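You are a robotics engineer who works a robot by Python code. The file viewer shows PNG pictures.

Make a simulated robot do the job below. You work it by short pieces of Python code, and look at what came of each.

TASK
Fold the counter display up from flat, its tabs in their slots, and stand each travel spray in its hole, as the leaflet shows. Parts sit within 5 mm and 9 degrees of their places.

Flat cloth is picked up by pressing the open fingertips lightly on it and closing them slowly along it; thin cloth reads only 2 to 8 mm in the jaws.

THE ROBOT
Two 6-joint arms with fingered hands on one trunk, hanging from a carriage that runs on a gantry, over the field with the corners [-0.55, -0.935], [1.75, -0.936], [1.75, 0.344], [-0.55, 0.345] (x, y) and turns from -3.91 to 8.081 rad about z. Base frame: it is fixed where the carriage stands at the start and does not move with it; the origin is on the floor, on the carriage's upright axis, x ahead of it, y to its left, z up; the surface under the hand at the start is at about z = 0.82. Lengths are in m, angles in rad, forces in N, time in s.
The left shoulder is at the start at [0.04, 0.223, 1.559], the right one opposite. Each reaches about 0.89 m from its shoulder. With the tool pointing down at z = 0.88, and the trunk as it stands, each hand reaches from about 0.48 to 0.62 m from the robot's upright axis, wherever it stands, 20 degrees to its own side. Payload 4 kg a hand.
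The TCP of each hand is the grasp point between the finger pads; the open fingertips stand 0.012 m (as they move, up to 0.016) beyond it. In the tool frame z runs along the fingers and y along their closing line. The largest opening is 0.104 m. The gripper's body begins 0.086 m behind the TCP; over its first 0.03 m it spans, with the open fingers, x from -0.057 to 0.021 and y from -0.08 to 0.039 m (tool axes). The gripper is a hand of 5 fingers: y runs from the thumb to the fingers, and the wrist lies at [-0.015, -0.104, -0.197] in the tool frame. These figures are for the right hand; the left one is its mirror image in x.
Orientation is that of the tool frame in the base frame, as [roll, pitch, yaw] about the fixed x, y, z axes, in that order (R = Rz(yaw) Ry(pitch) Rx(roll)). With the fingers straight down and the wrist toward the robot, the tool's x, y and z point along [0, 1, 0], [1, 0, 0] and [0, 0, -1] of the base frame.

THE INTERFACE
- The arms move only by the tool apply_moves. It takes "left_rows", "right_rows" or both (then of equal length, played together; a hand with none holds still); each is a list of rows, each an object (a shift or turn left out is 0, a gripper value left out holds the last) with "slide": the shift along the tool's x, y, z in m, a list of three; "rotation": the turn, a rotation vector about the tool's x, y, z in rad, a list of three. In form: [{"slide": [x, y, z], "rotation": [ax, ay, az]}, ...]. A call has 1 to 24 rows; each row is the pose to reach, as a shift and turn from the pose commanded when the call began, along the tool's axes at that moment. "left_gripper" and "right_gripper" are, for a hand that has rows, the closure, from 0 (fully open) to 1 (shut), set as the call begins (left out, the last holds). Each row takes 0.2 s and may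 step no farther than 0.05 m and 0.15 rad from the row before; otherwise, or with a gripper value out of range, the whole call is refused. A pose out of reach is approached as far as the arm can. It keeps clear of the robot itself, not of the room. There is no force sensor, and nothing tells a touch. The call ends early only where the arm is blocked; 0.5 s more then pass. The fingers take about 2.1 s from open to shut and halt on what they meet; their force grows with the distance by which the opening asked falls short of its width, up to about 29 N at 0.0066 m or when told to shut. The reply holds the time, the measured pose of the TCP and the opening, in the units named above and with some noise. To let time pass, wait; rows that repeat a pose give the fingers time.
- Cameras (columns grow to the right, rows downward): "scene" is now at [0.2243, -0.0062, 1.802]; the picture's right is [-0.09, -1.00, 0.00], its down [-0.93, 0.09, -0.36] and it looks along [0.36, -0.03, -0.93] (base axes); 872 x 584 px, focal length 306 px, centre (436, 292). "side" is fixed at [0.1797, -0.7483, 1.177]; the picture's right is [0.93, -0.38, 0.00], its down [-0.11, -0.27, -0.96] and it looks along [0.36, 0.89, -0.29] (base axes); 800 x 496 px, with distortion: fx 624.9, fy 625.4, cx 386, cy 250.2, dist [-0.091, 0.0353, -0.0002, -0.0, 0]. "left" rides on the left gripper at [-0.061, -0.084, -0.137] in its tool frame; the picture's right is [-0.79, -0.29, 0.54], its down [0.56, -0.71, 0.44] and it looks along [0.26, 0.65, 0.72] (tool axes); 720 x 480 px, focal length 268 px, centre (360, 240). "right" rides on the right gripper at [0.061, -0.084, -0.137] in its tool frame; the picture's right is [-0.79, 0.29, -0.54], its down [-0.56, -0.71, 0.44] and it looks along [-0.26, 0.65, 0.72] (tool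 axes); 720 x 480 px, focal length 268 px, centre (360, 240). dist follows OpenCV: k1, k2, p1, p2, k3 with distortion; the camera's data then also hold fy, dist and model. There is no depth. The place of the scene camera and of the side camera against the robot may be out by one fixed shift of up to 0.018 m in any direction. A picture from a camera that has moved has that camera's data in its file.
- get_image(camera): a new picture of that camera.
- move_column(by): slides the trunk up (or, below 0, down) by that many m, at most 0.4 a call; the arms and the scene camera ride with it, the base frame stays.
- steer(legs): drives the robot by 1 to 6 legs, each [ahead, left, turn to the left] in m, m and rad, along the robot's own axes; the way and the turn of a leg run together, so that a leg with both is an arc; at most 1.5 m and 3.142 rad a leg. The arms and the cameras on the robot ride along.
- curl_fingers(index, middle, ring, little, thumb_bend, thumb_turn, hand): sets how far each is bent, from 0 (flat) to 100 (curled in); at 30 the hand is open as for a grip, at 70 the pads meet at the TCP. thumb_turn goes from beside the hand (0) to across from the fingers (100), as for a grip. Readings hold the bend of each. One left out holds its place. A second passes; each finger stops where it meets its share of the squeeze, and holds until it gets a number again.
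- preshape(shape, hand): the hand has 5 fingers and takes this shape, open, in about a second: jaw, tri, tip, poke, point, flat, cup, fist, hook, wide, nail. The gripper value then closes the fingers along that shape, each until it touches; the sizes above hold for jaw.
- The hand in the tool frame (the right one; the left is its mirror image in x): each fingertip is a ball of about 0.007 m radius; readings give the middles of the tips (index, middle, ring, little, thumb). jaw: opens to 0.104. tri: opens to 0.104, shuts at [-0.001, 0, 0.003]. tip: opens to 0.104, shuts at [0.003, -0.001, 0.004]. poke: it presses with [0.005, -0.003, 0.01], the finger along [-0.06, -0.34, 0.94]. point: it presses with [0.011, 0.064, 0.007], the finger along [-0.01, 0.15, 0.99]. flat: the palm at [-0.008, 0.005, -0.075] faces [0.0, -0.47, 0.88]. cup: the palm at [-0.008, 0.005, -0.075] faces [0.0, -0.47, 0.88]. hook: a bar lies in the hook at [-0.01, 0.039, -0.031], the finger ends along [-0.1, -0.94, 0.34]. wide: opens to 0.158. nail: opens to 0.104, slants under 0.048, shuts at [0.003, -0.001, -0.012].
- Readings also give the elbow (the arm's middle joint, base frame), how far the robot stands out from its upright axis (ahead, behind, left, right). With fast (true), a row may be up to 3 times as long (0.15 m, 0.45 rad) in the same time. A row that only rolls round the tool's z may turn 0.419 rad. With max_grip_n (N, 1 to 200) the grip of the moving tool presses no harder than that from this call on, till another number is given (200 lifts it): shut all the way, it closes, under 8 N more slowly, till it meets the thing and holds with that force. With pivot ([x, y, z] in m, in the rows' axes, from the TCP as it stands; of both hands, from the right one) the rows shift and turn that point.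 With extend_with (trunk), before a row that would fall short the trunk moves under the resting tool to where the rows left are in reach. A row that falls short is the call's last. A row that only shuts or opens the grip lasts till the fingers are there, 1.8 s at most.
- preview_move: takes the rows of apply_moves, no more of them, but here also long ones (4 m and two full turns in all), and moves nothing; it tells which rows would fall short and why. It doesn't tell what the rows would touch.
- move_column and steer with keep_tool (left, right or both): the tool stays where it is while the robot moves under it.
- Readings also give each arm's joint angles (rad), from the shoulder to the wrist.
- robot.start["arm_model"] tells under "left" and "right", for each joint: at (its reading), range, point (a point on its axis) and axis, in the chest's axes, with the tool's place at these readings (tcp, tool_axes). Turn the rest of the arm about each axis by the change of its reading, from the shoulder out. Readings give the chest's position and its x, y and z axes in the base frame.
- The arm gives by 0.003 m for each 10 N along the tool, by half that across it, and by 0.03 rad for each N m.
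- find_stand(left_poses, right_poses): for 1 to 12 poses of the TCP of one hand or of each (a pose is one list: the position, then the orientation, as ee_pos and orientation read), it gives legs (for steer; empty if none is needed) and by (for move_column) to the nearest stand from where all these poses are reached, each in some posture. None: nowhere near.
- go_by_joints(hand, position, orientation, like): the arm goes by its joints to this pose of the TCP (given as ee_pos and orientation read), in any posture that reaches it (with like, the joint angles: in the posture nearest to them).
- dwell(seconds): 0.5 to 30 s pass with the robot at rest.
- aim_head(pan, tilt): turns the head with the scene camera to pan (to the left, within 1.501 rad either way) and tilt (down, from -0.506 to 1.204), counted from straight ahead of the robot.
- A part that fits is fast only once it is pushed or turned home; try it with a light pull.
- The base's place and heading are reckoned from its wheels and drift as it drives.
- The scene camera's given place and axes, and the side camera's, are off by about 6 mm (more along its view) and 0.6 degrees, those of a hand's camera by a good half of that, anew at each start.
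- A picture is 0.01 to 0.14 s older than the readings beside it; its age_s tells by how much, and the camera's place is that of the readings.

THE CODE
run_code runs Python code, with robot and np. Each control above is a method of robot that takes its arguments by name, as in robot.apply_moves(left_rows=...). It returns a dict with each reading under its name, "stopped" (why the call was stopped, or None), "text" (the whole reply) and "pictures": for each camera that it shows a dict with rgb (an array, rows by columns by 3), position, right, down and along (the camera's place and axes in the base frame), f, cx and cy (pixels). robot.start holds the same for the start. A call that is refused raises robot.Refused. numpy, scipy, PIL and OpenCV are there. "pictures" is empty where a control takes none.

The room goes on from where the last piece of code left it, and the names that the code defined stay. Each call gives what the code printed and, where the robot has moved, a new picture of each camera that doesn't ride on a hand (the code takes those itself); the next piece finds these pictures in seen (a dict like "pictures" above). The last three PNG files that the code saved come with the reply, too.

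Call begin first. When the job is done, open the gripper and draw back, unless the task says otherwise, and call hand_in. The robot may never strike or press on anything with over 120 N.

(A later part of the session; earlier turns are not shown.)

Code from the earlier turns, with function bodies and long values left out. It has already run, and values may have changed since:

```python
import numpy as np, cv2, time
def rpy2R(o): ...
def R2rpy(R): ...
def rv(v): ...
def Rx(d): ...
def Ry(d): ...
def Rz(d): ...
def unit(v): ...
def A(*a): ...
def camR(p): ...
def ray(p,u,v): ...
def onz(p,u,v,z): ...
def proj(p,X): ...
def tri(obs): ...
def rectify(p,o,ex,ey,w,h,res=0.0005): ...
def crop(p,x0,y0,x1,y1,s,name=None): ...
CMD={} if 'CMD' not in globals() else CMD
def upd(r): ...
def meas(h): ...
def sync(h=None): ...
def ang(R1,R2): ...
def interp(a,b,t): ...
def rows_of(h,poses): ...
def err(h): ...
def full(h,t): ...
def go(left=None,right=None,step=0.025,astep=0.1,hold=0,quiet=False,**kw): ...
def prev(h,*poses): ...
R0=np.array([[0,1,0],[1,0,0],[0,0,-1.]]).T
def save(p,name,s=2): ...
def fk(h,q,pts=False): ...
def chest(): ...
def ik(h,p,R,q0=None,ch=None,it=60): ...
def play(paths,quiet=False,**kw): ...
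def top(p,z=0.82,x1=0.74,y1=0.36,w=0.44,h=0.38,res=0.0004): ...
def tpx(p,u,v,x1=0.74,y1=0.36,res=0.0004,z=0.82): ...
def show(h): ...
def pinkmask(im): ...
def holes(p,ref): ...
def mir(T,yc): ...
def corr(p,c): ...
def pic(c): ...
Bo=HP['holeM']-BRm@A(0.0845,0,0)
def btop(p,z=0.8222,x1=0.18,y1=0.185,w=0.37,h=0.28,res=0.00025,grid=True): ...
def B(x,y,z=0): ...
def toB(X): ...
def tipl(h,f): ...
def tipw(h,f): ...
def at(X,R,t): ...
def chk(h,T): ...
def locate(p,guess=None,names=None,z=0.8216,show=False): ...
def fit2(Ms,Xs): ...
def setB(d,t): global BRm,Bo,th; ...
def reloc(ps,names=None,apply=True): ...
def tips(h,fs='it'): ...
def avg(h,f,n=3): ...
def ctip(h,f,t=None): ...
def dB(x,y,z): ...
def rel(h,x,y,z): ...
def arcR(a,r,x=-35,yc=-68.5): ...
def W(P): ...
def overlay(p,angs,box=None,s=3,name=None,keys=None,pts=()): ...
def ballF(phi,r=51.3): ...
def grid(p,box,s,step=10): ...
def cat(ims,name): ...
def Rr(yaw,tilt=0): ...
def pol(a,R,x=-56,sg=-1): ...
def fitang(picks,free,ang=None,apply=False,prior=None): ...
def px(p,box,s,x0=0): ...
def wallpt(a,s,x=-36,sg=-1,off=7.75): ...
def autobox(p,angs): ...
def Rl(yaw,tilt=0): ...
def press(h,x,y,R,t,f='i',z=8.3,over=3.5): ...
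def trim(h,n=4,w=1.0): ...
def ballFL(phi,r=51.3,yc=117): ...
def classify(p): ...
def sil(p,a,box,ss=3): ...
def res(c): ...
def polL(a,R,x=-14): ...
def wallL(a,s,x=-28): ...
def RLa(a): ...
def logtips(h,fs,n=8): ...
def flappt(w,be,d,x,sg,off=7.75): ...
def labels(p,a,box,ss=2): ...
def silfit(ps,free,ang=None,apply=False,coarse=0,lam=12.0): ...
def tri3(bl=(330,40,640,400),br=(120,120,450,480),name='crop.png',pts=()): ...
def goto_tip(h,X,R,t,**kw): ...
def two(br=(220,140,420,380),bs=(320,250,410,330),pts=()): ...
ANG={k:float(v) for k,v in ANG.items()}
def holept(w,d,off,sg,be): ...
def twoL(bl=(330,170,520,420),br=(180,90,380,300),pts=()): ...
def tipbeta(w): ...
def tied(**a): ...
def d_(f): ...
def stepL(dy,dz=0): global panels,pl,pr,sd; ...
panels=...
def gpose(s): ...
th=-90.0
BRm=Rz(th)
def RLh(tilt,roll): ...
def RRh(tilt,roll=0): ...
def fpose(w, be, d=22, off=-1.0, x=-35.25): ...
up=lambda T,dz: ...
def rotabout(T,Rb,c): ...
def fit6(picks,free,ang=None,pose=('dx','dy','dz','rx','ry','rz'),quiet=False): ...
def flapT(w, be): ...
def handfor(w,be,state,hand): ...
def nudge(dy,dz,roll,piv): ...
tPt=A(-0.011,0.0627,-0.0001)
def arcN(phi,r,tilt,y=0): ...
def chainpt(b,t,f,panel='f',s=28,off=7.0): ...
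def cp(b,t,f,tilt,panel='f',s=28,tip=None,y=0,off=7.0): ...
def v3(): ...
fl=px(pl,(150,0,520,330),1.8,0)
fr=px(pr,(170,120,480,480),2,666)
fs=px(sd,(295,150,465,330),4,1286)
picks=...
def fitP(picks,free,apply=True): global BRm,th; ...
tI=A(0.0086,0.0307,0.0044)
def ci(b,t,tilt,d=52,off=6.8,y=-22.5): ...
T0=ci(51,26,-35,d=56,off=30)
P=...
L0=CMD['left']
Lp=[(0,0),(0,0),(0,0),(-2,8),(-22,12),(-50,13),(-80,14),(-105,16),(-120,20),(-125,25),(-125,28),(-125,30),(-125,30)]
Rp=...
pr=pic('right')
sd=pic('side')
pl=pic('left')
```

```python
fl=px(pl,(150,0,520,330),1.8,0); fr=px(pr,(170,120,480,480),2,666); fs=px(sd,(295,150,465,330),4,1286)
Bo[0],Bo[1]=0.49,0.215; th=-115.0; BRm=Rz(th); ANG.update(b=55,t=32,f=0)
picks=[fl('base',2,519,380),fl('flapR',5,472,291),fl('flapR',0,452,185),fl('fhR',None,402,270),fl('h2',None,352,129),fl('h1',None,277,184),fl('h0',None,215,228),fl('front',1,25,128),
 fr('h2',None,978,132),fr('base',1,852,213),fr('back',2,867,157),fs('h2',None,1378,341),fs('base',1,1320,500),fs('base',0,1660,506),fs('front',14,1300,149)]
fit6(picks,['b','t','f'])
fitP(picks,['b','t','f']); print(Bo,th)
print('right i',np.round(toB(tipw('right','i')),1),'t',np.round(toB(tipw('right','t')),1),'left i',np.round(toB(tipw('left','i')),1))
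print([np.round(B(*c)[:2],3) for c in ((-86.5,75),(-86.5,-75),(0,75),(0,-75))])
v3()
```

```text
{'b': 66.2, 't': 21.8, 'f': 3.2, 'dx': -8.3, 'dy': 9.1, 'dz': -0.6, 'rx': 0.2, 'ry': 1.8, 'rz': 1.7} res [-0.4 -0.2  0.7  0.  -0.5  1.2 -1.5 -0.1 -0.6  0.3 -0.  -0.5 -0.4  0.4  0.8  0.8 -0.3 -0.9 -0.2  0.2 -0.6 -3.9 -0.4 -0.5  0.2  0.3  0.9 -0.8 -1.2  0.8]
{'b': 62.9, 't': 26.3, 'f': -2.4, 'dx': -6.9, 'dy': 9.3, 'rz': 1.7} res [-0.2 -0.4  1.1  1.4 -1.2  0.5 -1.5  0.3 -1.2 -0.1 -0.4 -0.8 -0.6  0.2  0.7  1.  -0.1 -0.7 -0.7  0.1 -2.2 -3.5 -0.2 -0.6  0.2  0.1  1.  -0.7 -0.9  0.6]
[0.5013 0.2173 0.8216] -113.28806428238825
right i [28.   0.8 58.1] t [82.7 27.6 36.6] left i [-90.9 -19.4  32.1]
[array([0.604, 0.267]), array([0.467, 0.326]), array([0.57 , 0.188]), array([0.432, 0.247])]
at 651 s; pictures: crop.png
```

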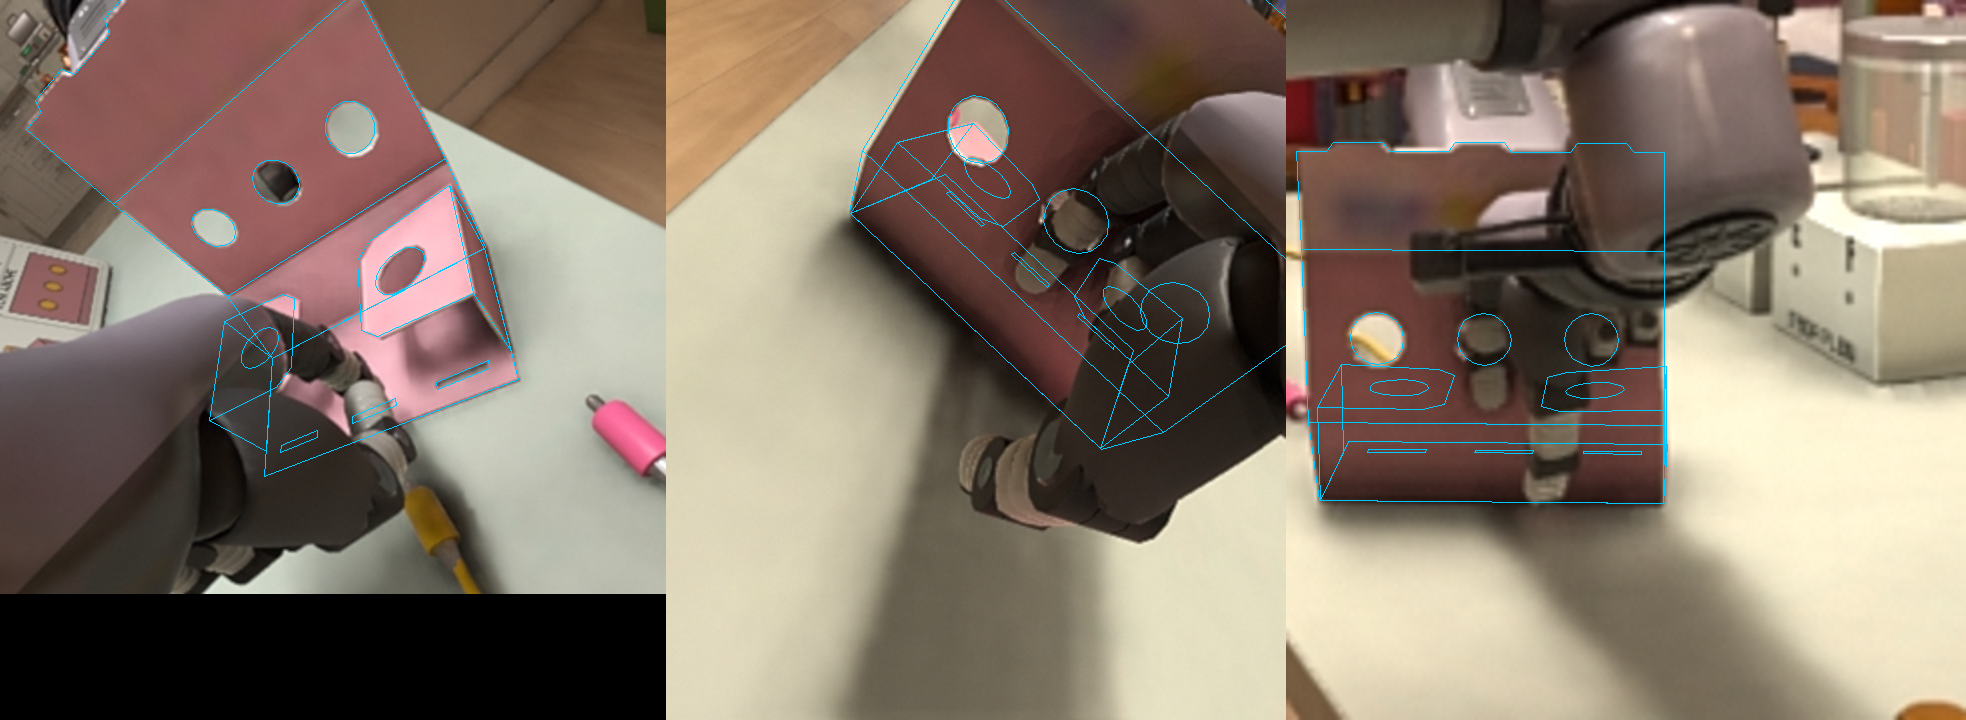

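```python
go(right=rel('right',45,0,35),left=rel('left',0,0,50),step=0.015,quiet=True)
go(right=rel('right',25,0,30),quiet=True)
upd(robot.preshape(shape='point',hand='right'))
tPr=A(0.011,0.0627,-0.0001)
go(left=at(B(-55,-3,80),RLh(0,0),tPt),right=at(B(70,50,70),RRh(-5),tPr),quiet=True,hold=3)
show('right')
pr=pic('right');sd=pic('side');pl=pic('left')
ANG.update(b=58,t=28,f=0)
def v3(bl=(150,0,560,400),br=(170,0,520,380),bs=(280,150,450,330)): cat([overlay(pl,ANG,box=bl,s=1.65),overlay(pr,ANG,box=br,s=1.8),overlay(sd,ANG,box=bs,s=3.9)],'crop.png')
v3()
```

```text
right point [28.0, 100.0, 100.0, 100.0, 98.0, 88.0] 0.0002 [[11.2, 63.0, 0.5], [-9.8, -7.2, -56.9], [-25.7, -10.2, -62.7], [-42.0, -10.5, -67.2], [17.5, 31.2, -27.2]]
at 657 s; pictures: scene, side, crop.png
```

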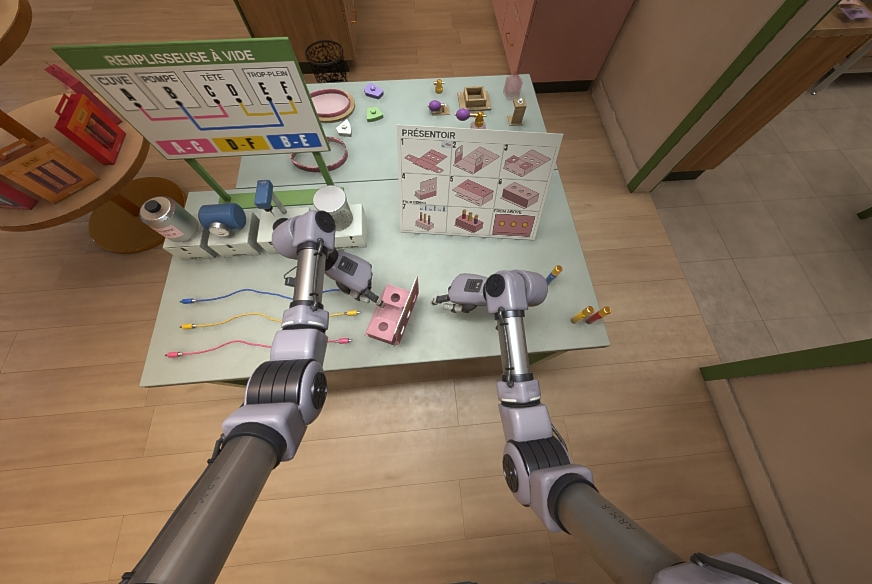

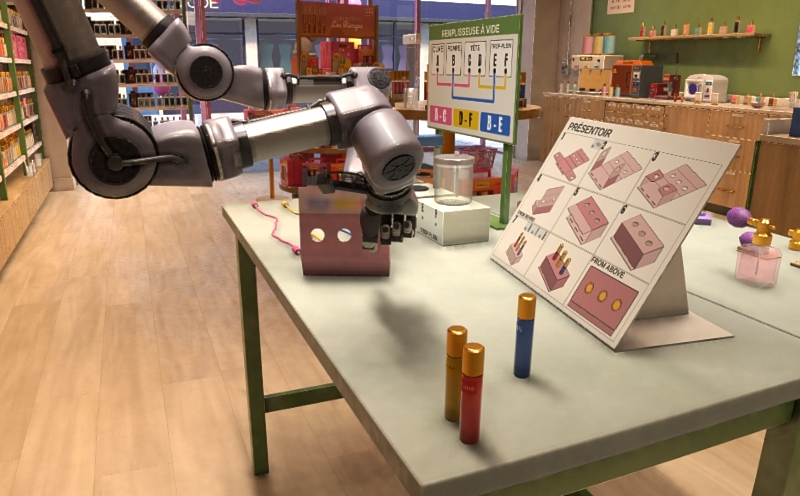

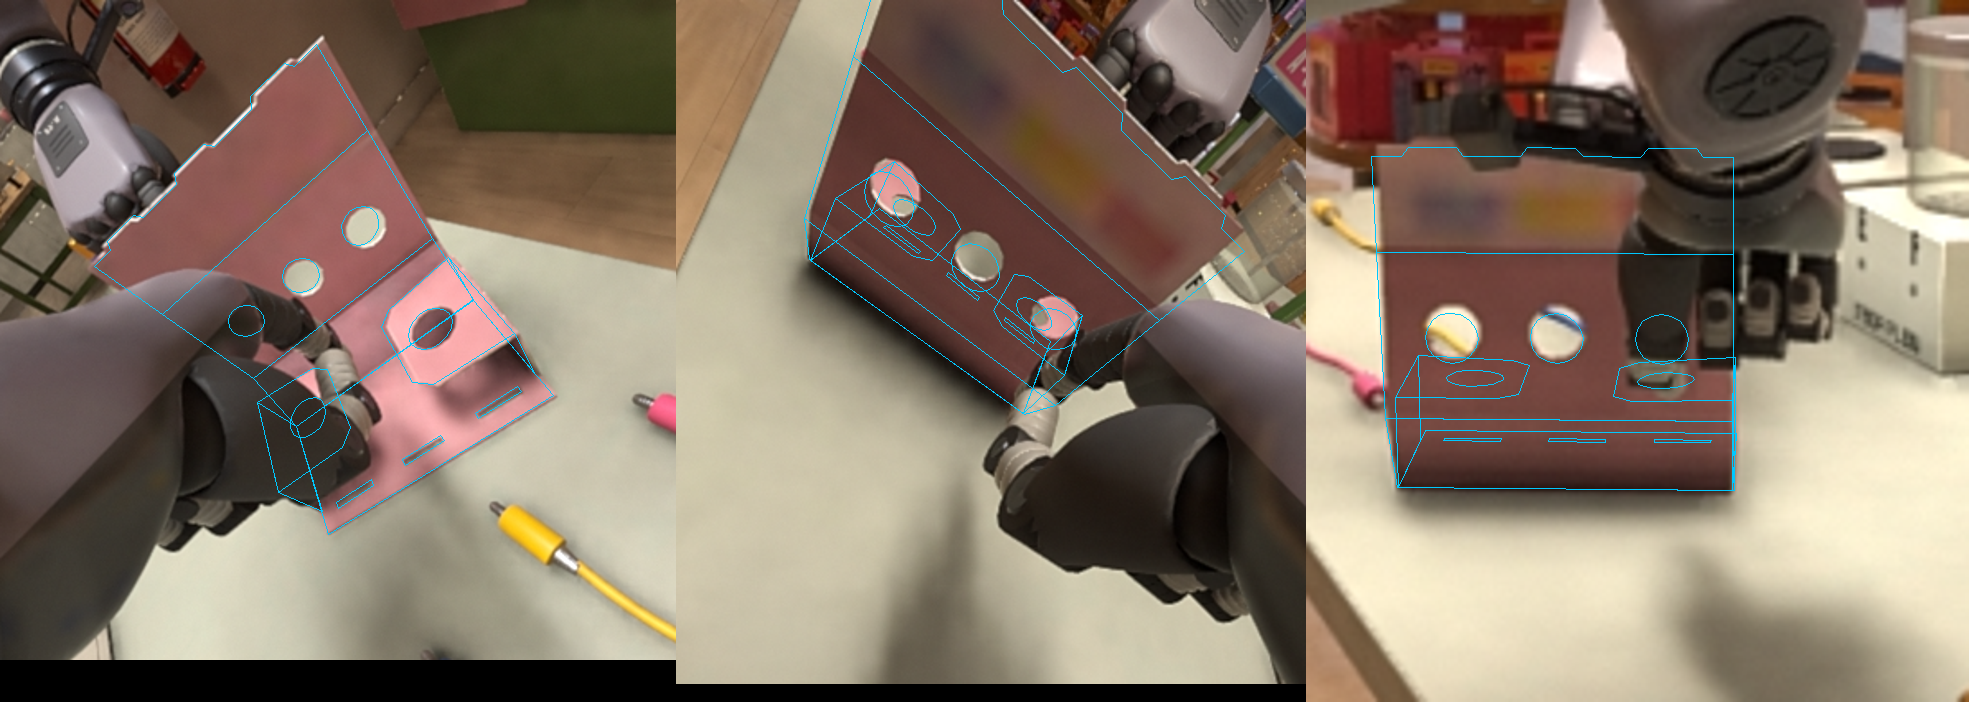

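```python
ANG.update(b=62,t=25,f=0)
r_=silfit([pl,pr,sd],['dx','dy','dth'],apply=True)
RH=RLh(6,0); RP=RRh(-5)
go(left=at(B(-48,-2,45),RH,tPt),right=at(B(45,55,48),RP,tPr),quiet=True)
go(left=at(B(-48,-2,12),RH,tPt),step=0.008,quiet=True)
go(left=at(B(-48,-2,5),RH,tPt),right=at(B(30,55,46),RP,tPr),step=0.003,hold=1,quiet=True)
print(np.round(avg('left','i',n=2),1).tolist())
def carry(T,o0,t0,o1,t1,s):
    o=o0+(o1-o0)*s; D=Rz((t1-t0)*s)
    return (o+D@(T[0]-o0),D@T[1])
o0=B(-48,-2,0); t0=th; t1=-89.0; o1=A(0.505,0.128,o0[2])+Rz(t1)@A(-0.048,-0.002,0)
L0=CMD['left'];R0_=CMD['right']
print(prev('left',carry(L0,o0,t0,o1,t1,1))[:200] if False else '', end='')
prev('left',carry(L0,o0,t0,o1,t1,1)); print(prev('right',carry(R0_,o0,t0,o1,t1,1)))
ss=list(np.linspace(0,0.5,9)[1:])+[0.5]
play({'left':[carry(L0,o0,t0,o1,t1,s) for s in ss],'right':[carry(R0_,o0,t0,o1,t1,s) for s in ss]},quiet=True)
def setpin(s):
    global th,BRm
    th=t0+(t1-t0)*s; BRm=Rz(th); p=o0+(o1-o0)*s-BRm@A(-0.048,-0.002,0); Bo[0],Bo[1]=p[0],p[1]
setpin(0.5)
pr=pic('right');sd=pic('side');pl=pic('left')
v3()
```

```text
['left', 'right', 'side'] {'dx': -2.0, 'dy': -2.2, 'dth': -0.1}
NOTE {'right hand out of reach, approached as far as the arm can': "row 3 (row 3: the arm would meet the robot's body; short by 0.005 m and 0.0 rad)"}
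STOPPED None
left err [-0.5627  0.3871  3.7455] [-0.0295 -0.0497 -0.0532]
right err [ -4.8866 -11.0556   2.8643] [ 0.0926  0.0221 -0.3164]
[[-47.9, -2.8, 8.8], [0.0, 0.0, 0.0]]
every row is in reach
right fingertips at the last pose, as now bent (base frame): [[0.562, 0.086, 0.869], [0.584, 0.012, 0.92], [0.6, 0.009, 0.926], [0.616, 0.008, 0.929], [0.555, 0.052, 0.893]]
at 662 s; pictures: scene, side, crop.png
```

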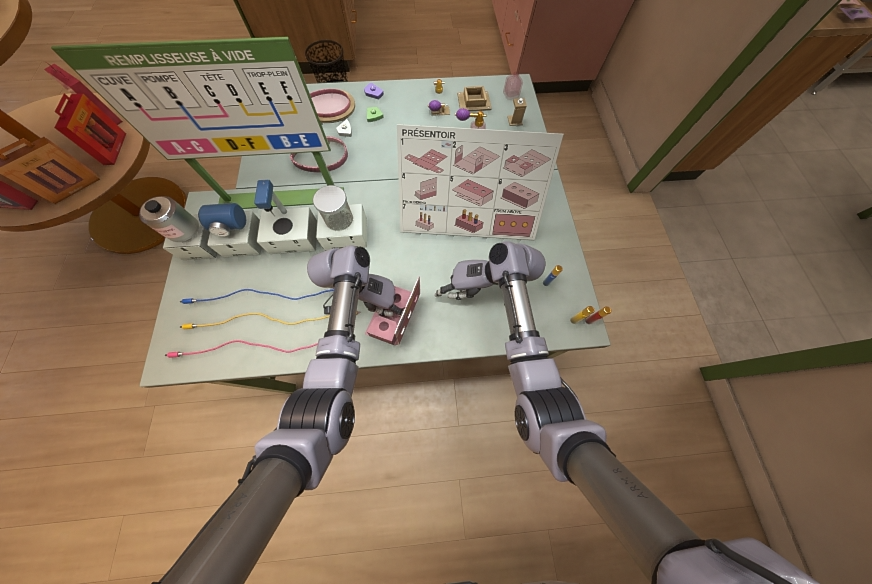

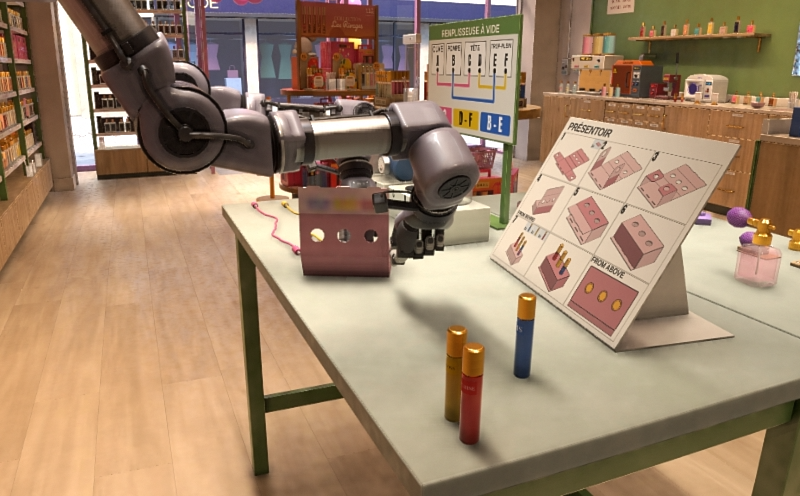

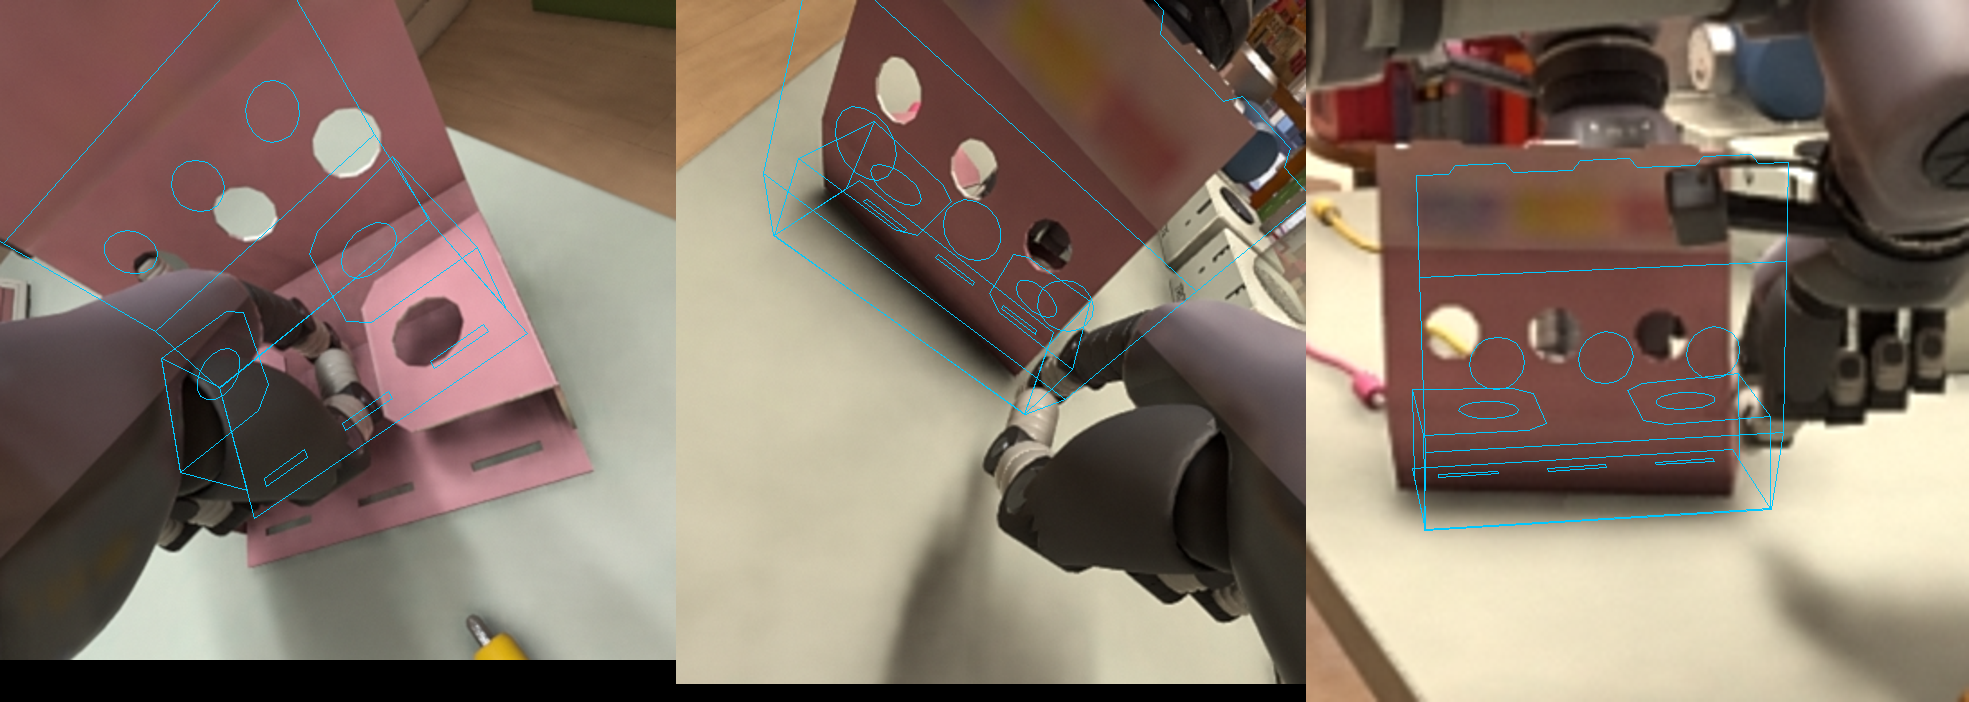

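```python
setpin(0)
print(np.round(toB(tipw('left','i')),1))
play({'left':[carry(L0,o0,t0,o1,t1,s) for s in np.linspace(0.5,0,7)[1:]]},quiet=True)
go(left=at(B(-55,-2,85),RLh(3,0),tPt),step=0.015,quiet=True,hold=1)
pr=pic('right');sd=pic('side');pl=pic('left');sc=pic('scene')
r_=silfit([pl,pr,sd],['dx','dy','dth'],apply=True)
cat([overlay(pl,ANG,box=(230,100,530,380),s=2.6),overlay(pr,ANG,box=(200,0,480,280),s=2.2),crop(sc,350,265,440,355,6)],'crop.png')
```

```text
[-5.6  7.7  9.4]
['left', 'right', 'side'] {'dx': 2.0, 'dy': 1.8, 'dth': -1.6}
at 665 s; pictures: scene, side, crop.png
```

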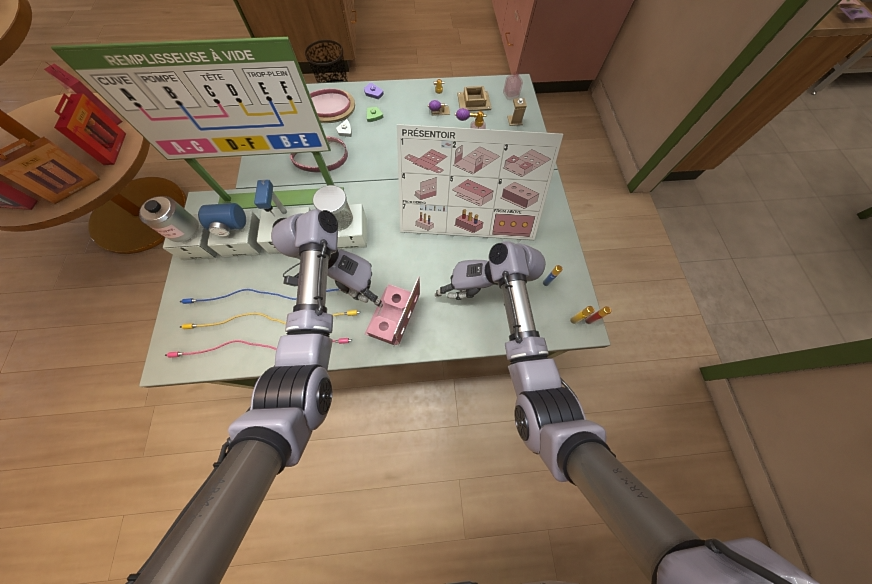

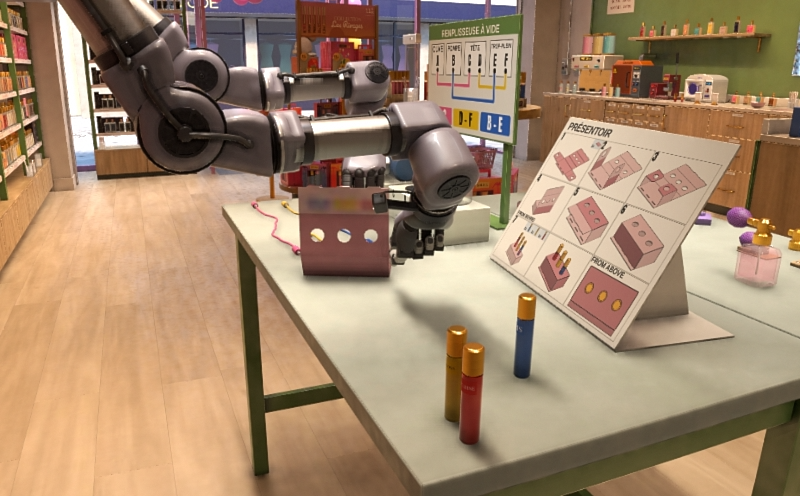

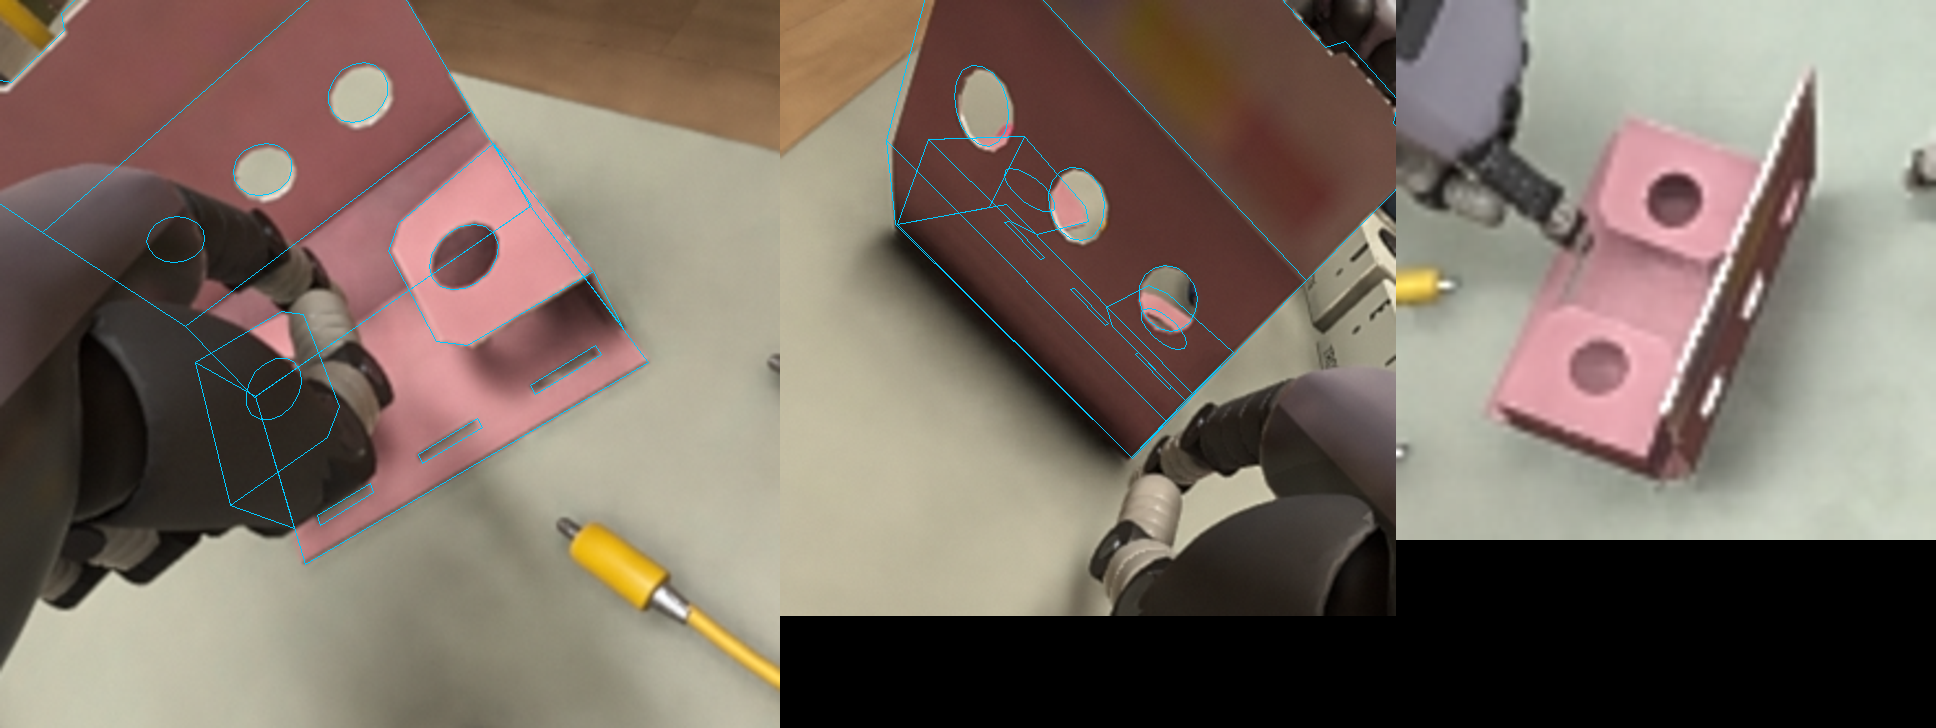

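```python
_apply=robot.apply_moves
_play=play
def play(paths,quiet=False,**kw):
    want={h:p[-1] for h,p in paths.items()}
    r=_play(paths,quiet=quiet,**kw)
    for h,T in want.items():
        if np.linalg.norm(CMD[h][0]-T[0])>0.0005 or np.linalg.norm(meas(h)[0]-T[0])>0.012: raise RuntimeError('move fell short: '+h)
    return r
Rabs=lambda yaw,tilt: Rz(yaw)@R0@Rx(tilt)
RH=RLh(6,0); RP=Rabs(90,-12)
o0=B(-48,-2,0); t0=th; t1=-89.0; o1=A(0.505,0.128,o0[2])+Rz(t1)@A(-0.048,-0.002,0)
Xp=B(30,55,46)
def postT(s): return at(carry((Xp,np.eye(3)),o0,t0,o1,t1,s)[0],RP,tPr)
print(prev('right',at(B(50,55,50),RP,tPr),postT(0),postT(0.5),postT(1)))
go(left=at(B(-48,-2,45),RH,tPt),right=at(B(50,55,50),RP,tPr),quiet=True)
go(left=at(B(-48,-2,12),RH,tPt),step=0.008,quiet=True)
go(left=at(B(-48,-2,5),RH,tPt),right=postT(0),step=0.004,hold=1,quiet=True)
print(np.round(avg('left','i',n=2),1).tolist())
L0=CMD['left']
ss=list(np.linspace(0,0.25,5)[1:])+[0.25]
play({'left':[carry(L0,o0,t0,o1,t1,s) for s in ss],'right':[postT(s) for s in ss]},quiet=True)
setpin(0.25)
pr=pic('right');sd=pic('side');pl=pic('left')
v3()
```

```text
every row is in reach
right fingertips at the last pose, as now bent (base frame): [[0.561, 0.098, 0.866], [0.582, 0.018, 0.907], [0.598, 0.014, 0.913], [0.614, 0.012, 0.916], [0.554, 0.062, 0.886]]
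[[-46.2, -2.6, 7.1], [0.2, -0.4, 1.2]]
at 670 s; pictures: scene, side, crop.png
```

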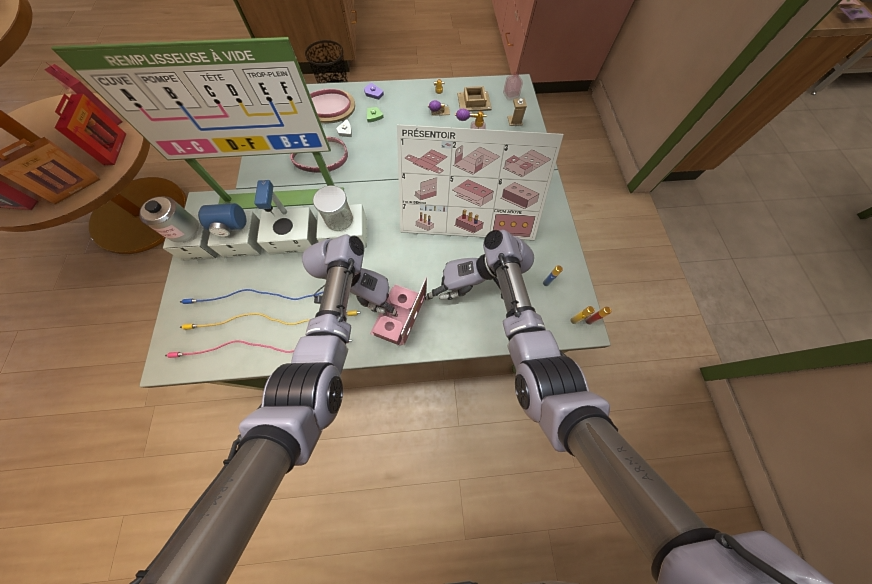

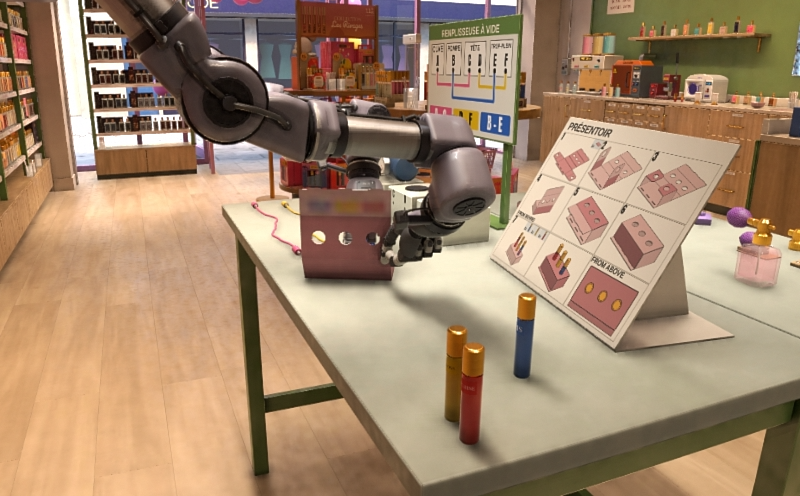

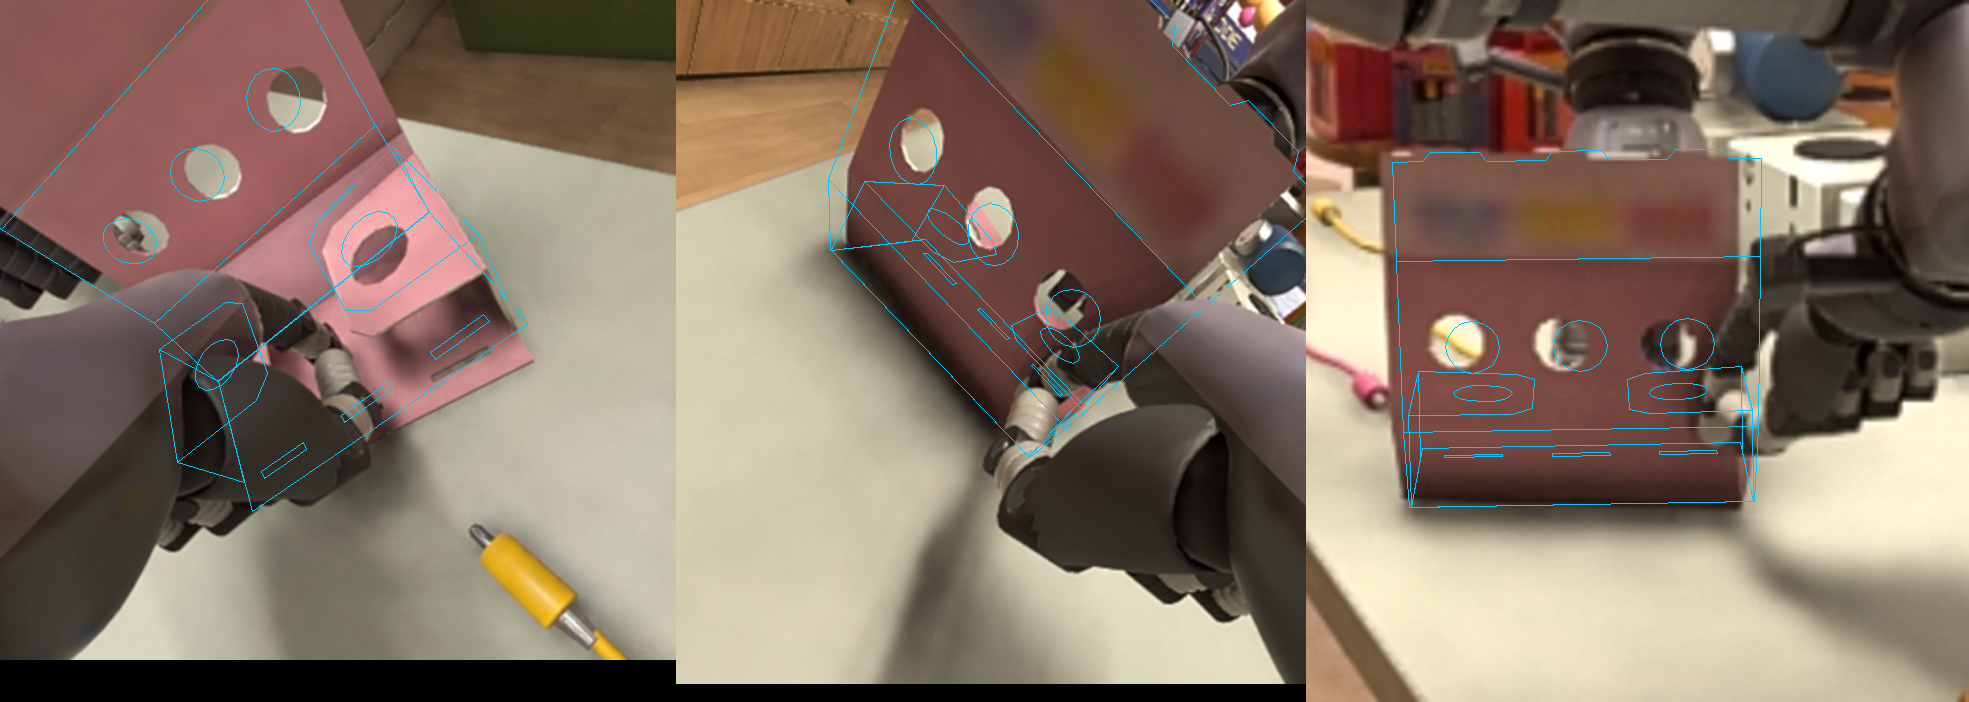

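```python
ss=list(np.linspace(0.25,0.62,7)[1:])+[0.62]
play({'left':[carry(L0,o0,t0,o1,t1,s) for s in ss],'right':[postT(s) for s in ss]},quiet=True)
setpin(0.62); th-=6; BRm=Rz(th); Bo[1]+=0.006
pr=pic('right');sd=pic('side');pl=pic('left')
r_=silfit([pl,pr,sd],['dx','dy','dth'],apply=True,coarse=1); print(Bo,th,np.round(toB(tipw('left','i')),1),np.round(toB(tipw('right','i')),1))
v3()
```

```text
['left', 'right', 'side'] {'dx': -10.0, 'dy': -9.0, 'dth': -7.0}
[0.4971 0.1788 0.8216] -111.96346442730753 [-35.2   0.9   6.2] [30.6 73.3 46.3]
at 672 s; pictures: scene, side, crop.png
```

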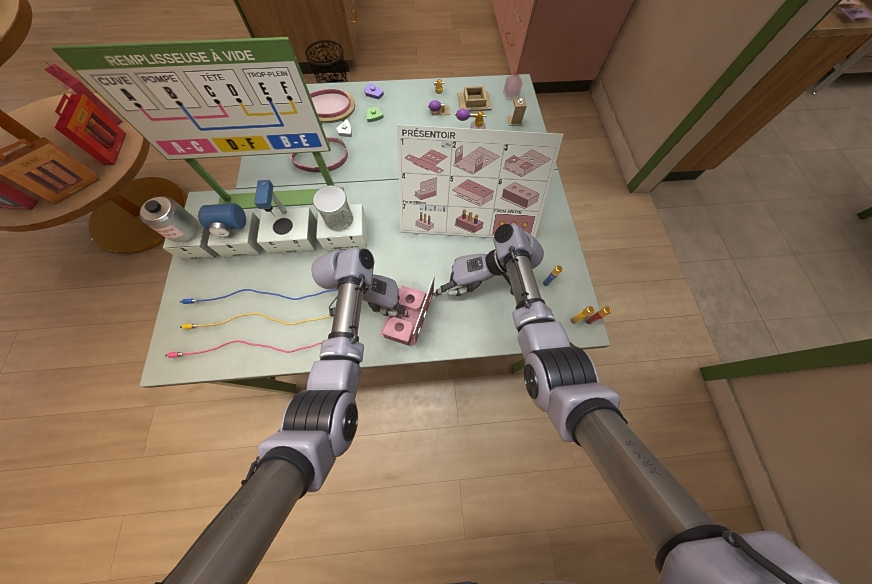

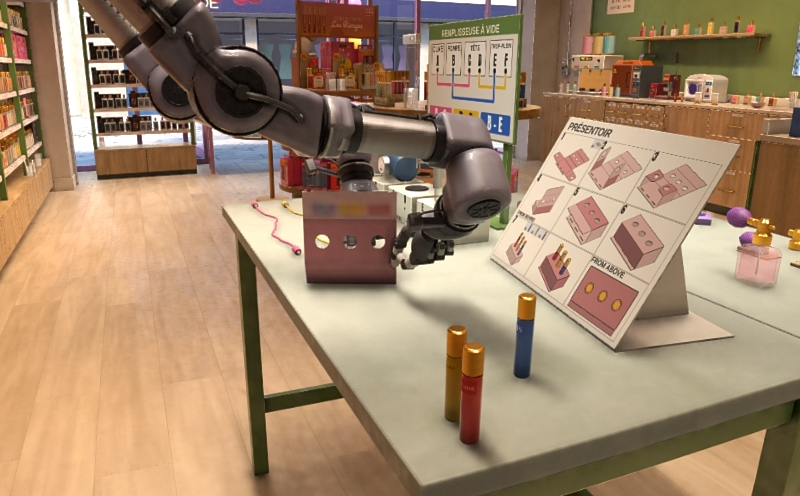

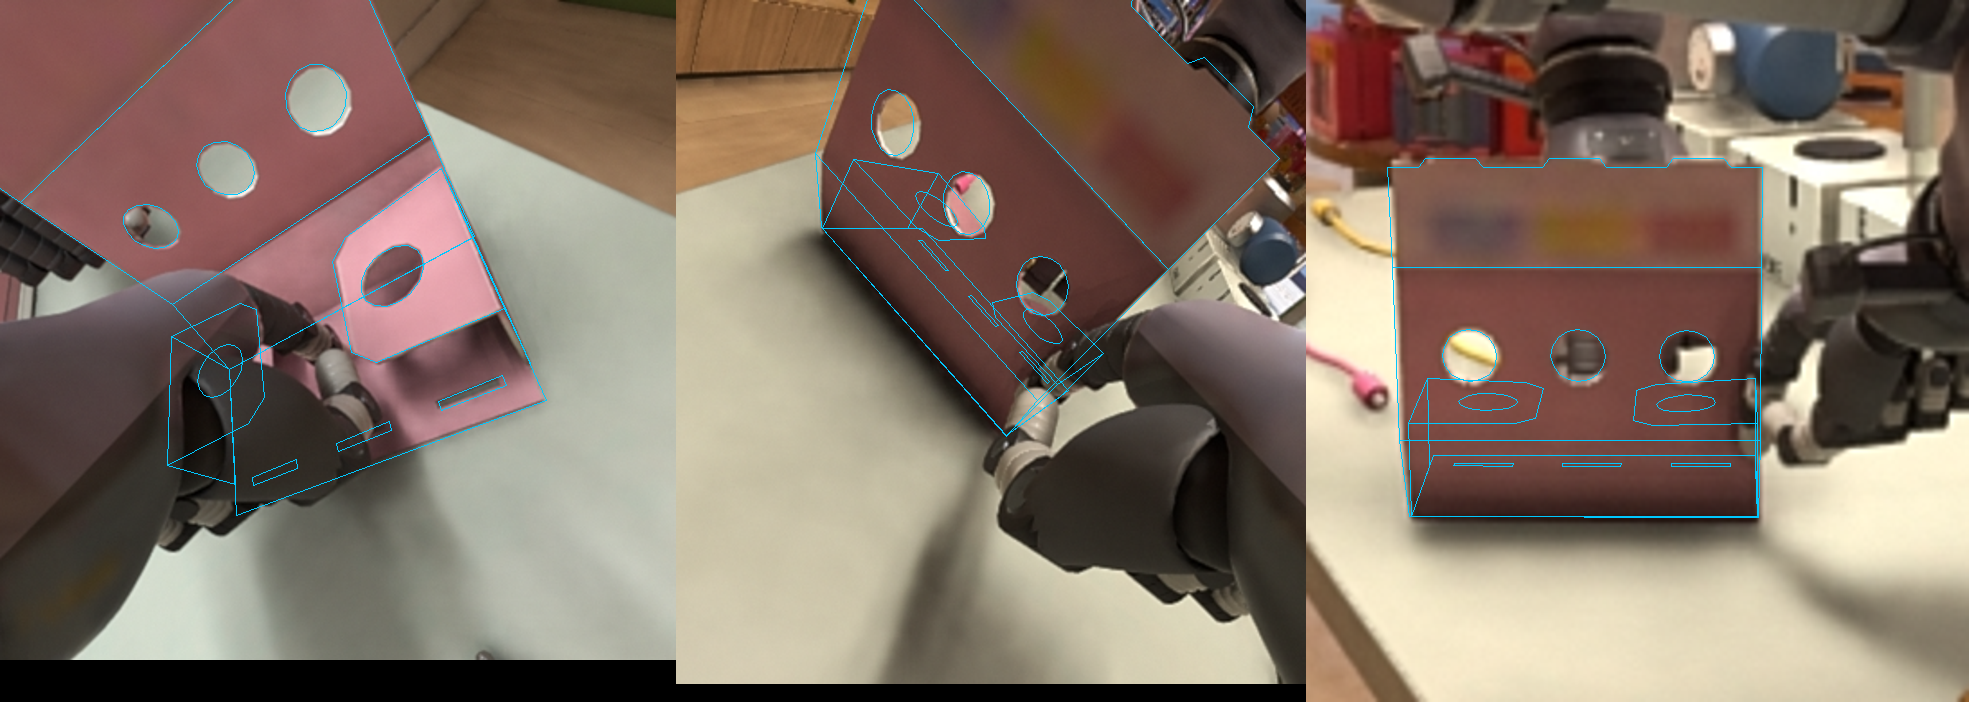

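```python
go(left=rel('left',-3,0,10),right=rel('right',6,0,0),step=0.005,quiet=True)
go(left=rel('left',-12,0,55),step=0.012,quiet=True)
pr=pic('right');sd=pic('side');pl=pic('left')
r_=silfit([pl,pr,sd],['dx','dy','dth'],apply=True)
RH=Rabs(-95,-6); RP=Rabs(90,-12)
h0=B(-35.4,-44,43.2)
print(prev('left',at(h0+A(0,0,0.025),RH,tPt),at(h0,RH,tPt),at(A(0.461,0.158,h0[2]),RH,tPt)))
go(left=at(h0+A(0,0,0.025),RH,tPt),right=at(B(36,45,46),RP,tPr),quiet=True)
go(left=at(h0,RH,tPt),step=0.006,hold=1,quiet=True)
print(np.round(avg('left','i',n=1),1).tolist())
g0=B(36,45,46); th_a=th
go(left=at(h0+A(-0.003,-0.032,0),RH,tPt),right=at(g0+A(0.008,-0.008,0),RP,tPr),step=0.005,hold=1,quiet=True)
th+=9; BRm=Rz(th); p=h0+A(-0.002,-0.025,0)-BRm@A(-0.0354,-0.044,0); Bo[0],Bo[1]=p[0],p[1]
pr=pic('right');sd=pic('side');pl=pic('left')
r_=silfit([pl,pr,sd],['dx','dy','dth'],apply=True,coarse=1); print(Bo,th,np.round(toB(tipw('left','i')),1),np.round(toB(tipw('right','i')),1))
v3()
```

```text
['left', 'right', 'side'] {'dx': 1.0, 'dy': 1.0, 'dth': -0.9}
every row is in reach
left fingertips at the last pose, as now bent (base frame): [[0.461, 0.158, 0.863], [0.489, 0.231, 0.913], [0.505, 0.233, 0.918], [0.521, 0.233, 0.922], [0.458, 0.194, 0.887]]
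[[-36.4, -43.2, 44.4], [1.4, 1.4, 1.3]]
['left', 'right', 'side'] {'dx': -5.5, 'dy': -9.5, 'dth': -0.9}
[0.4952 0.165  0.8216] -104.76346442730754 [-23.  -33.4  43.9] [34.6 47.2 43.3]
at 679 s; pictures: scene, side, crop.png
```

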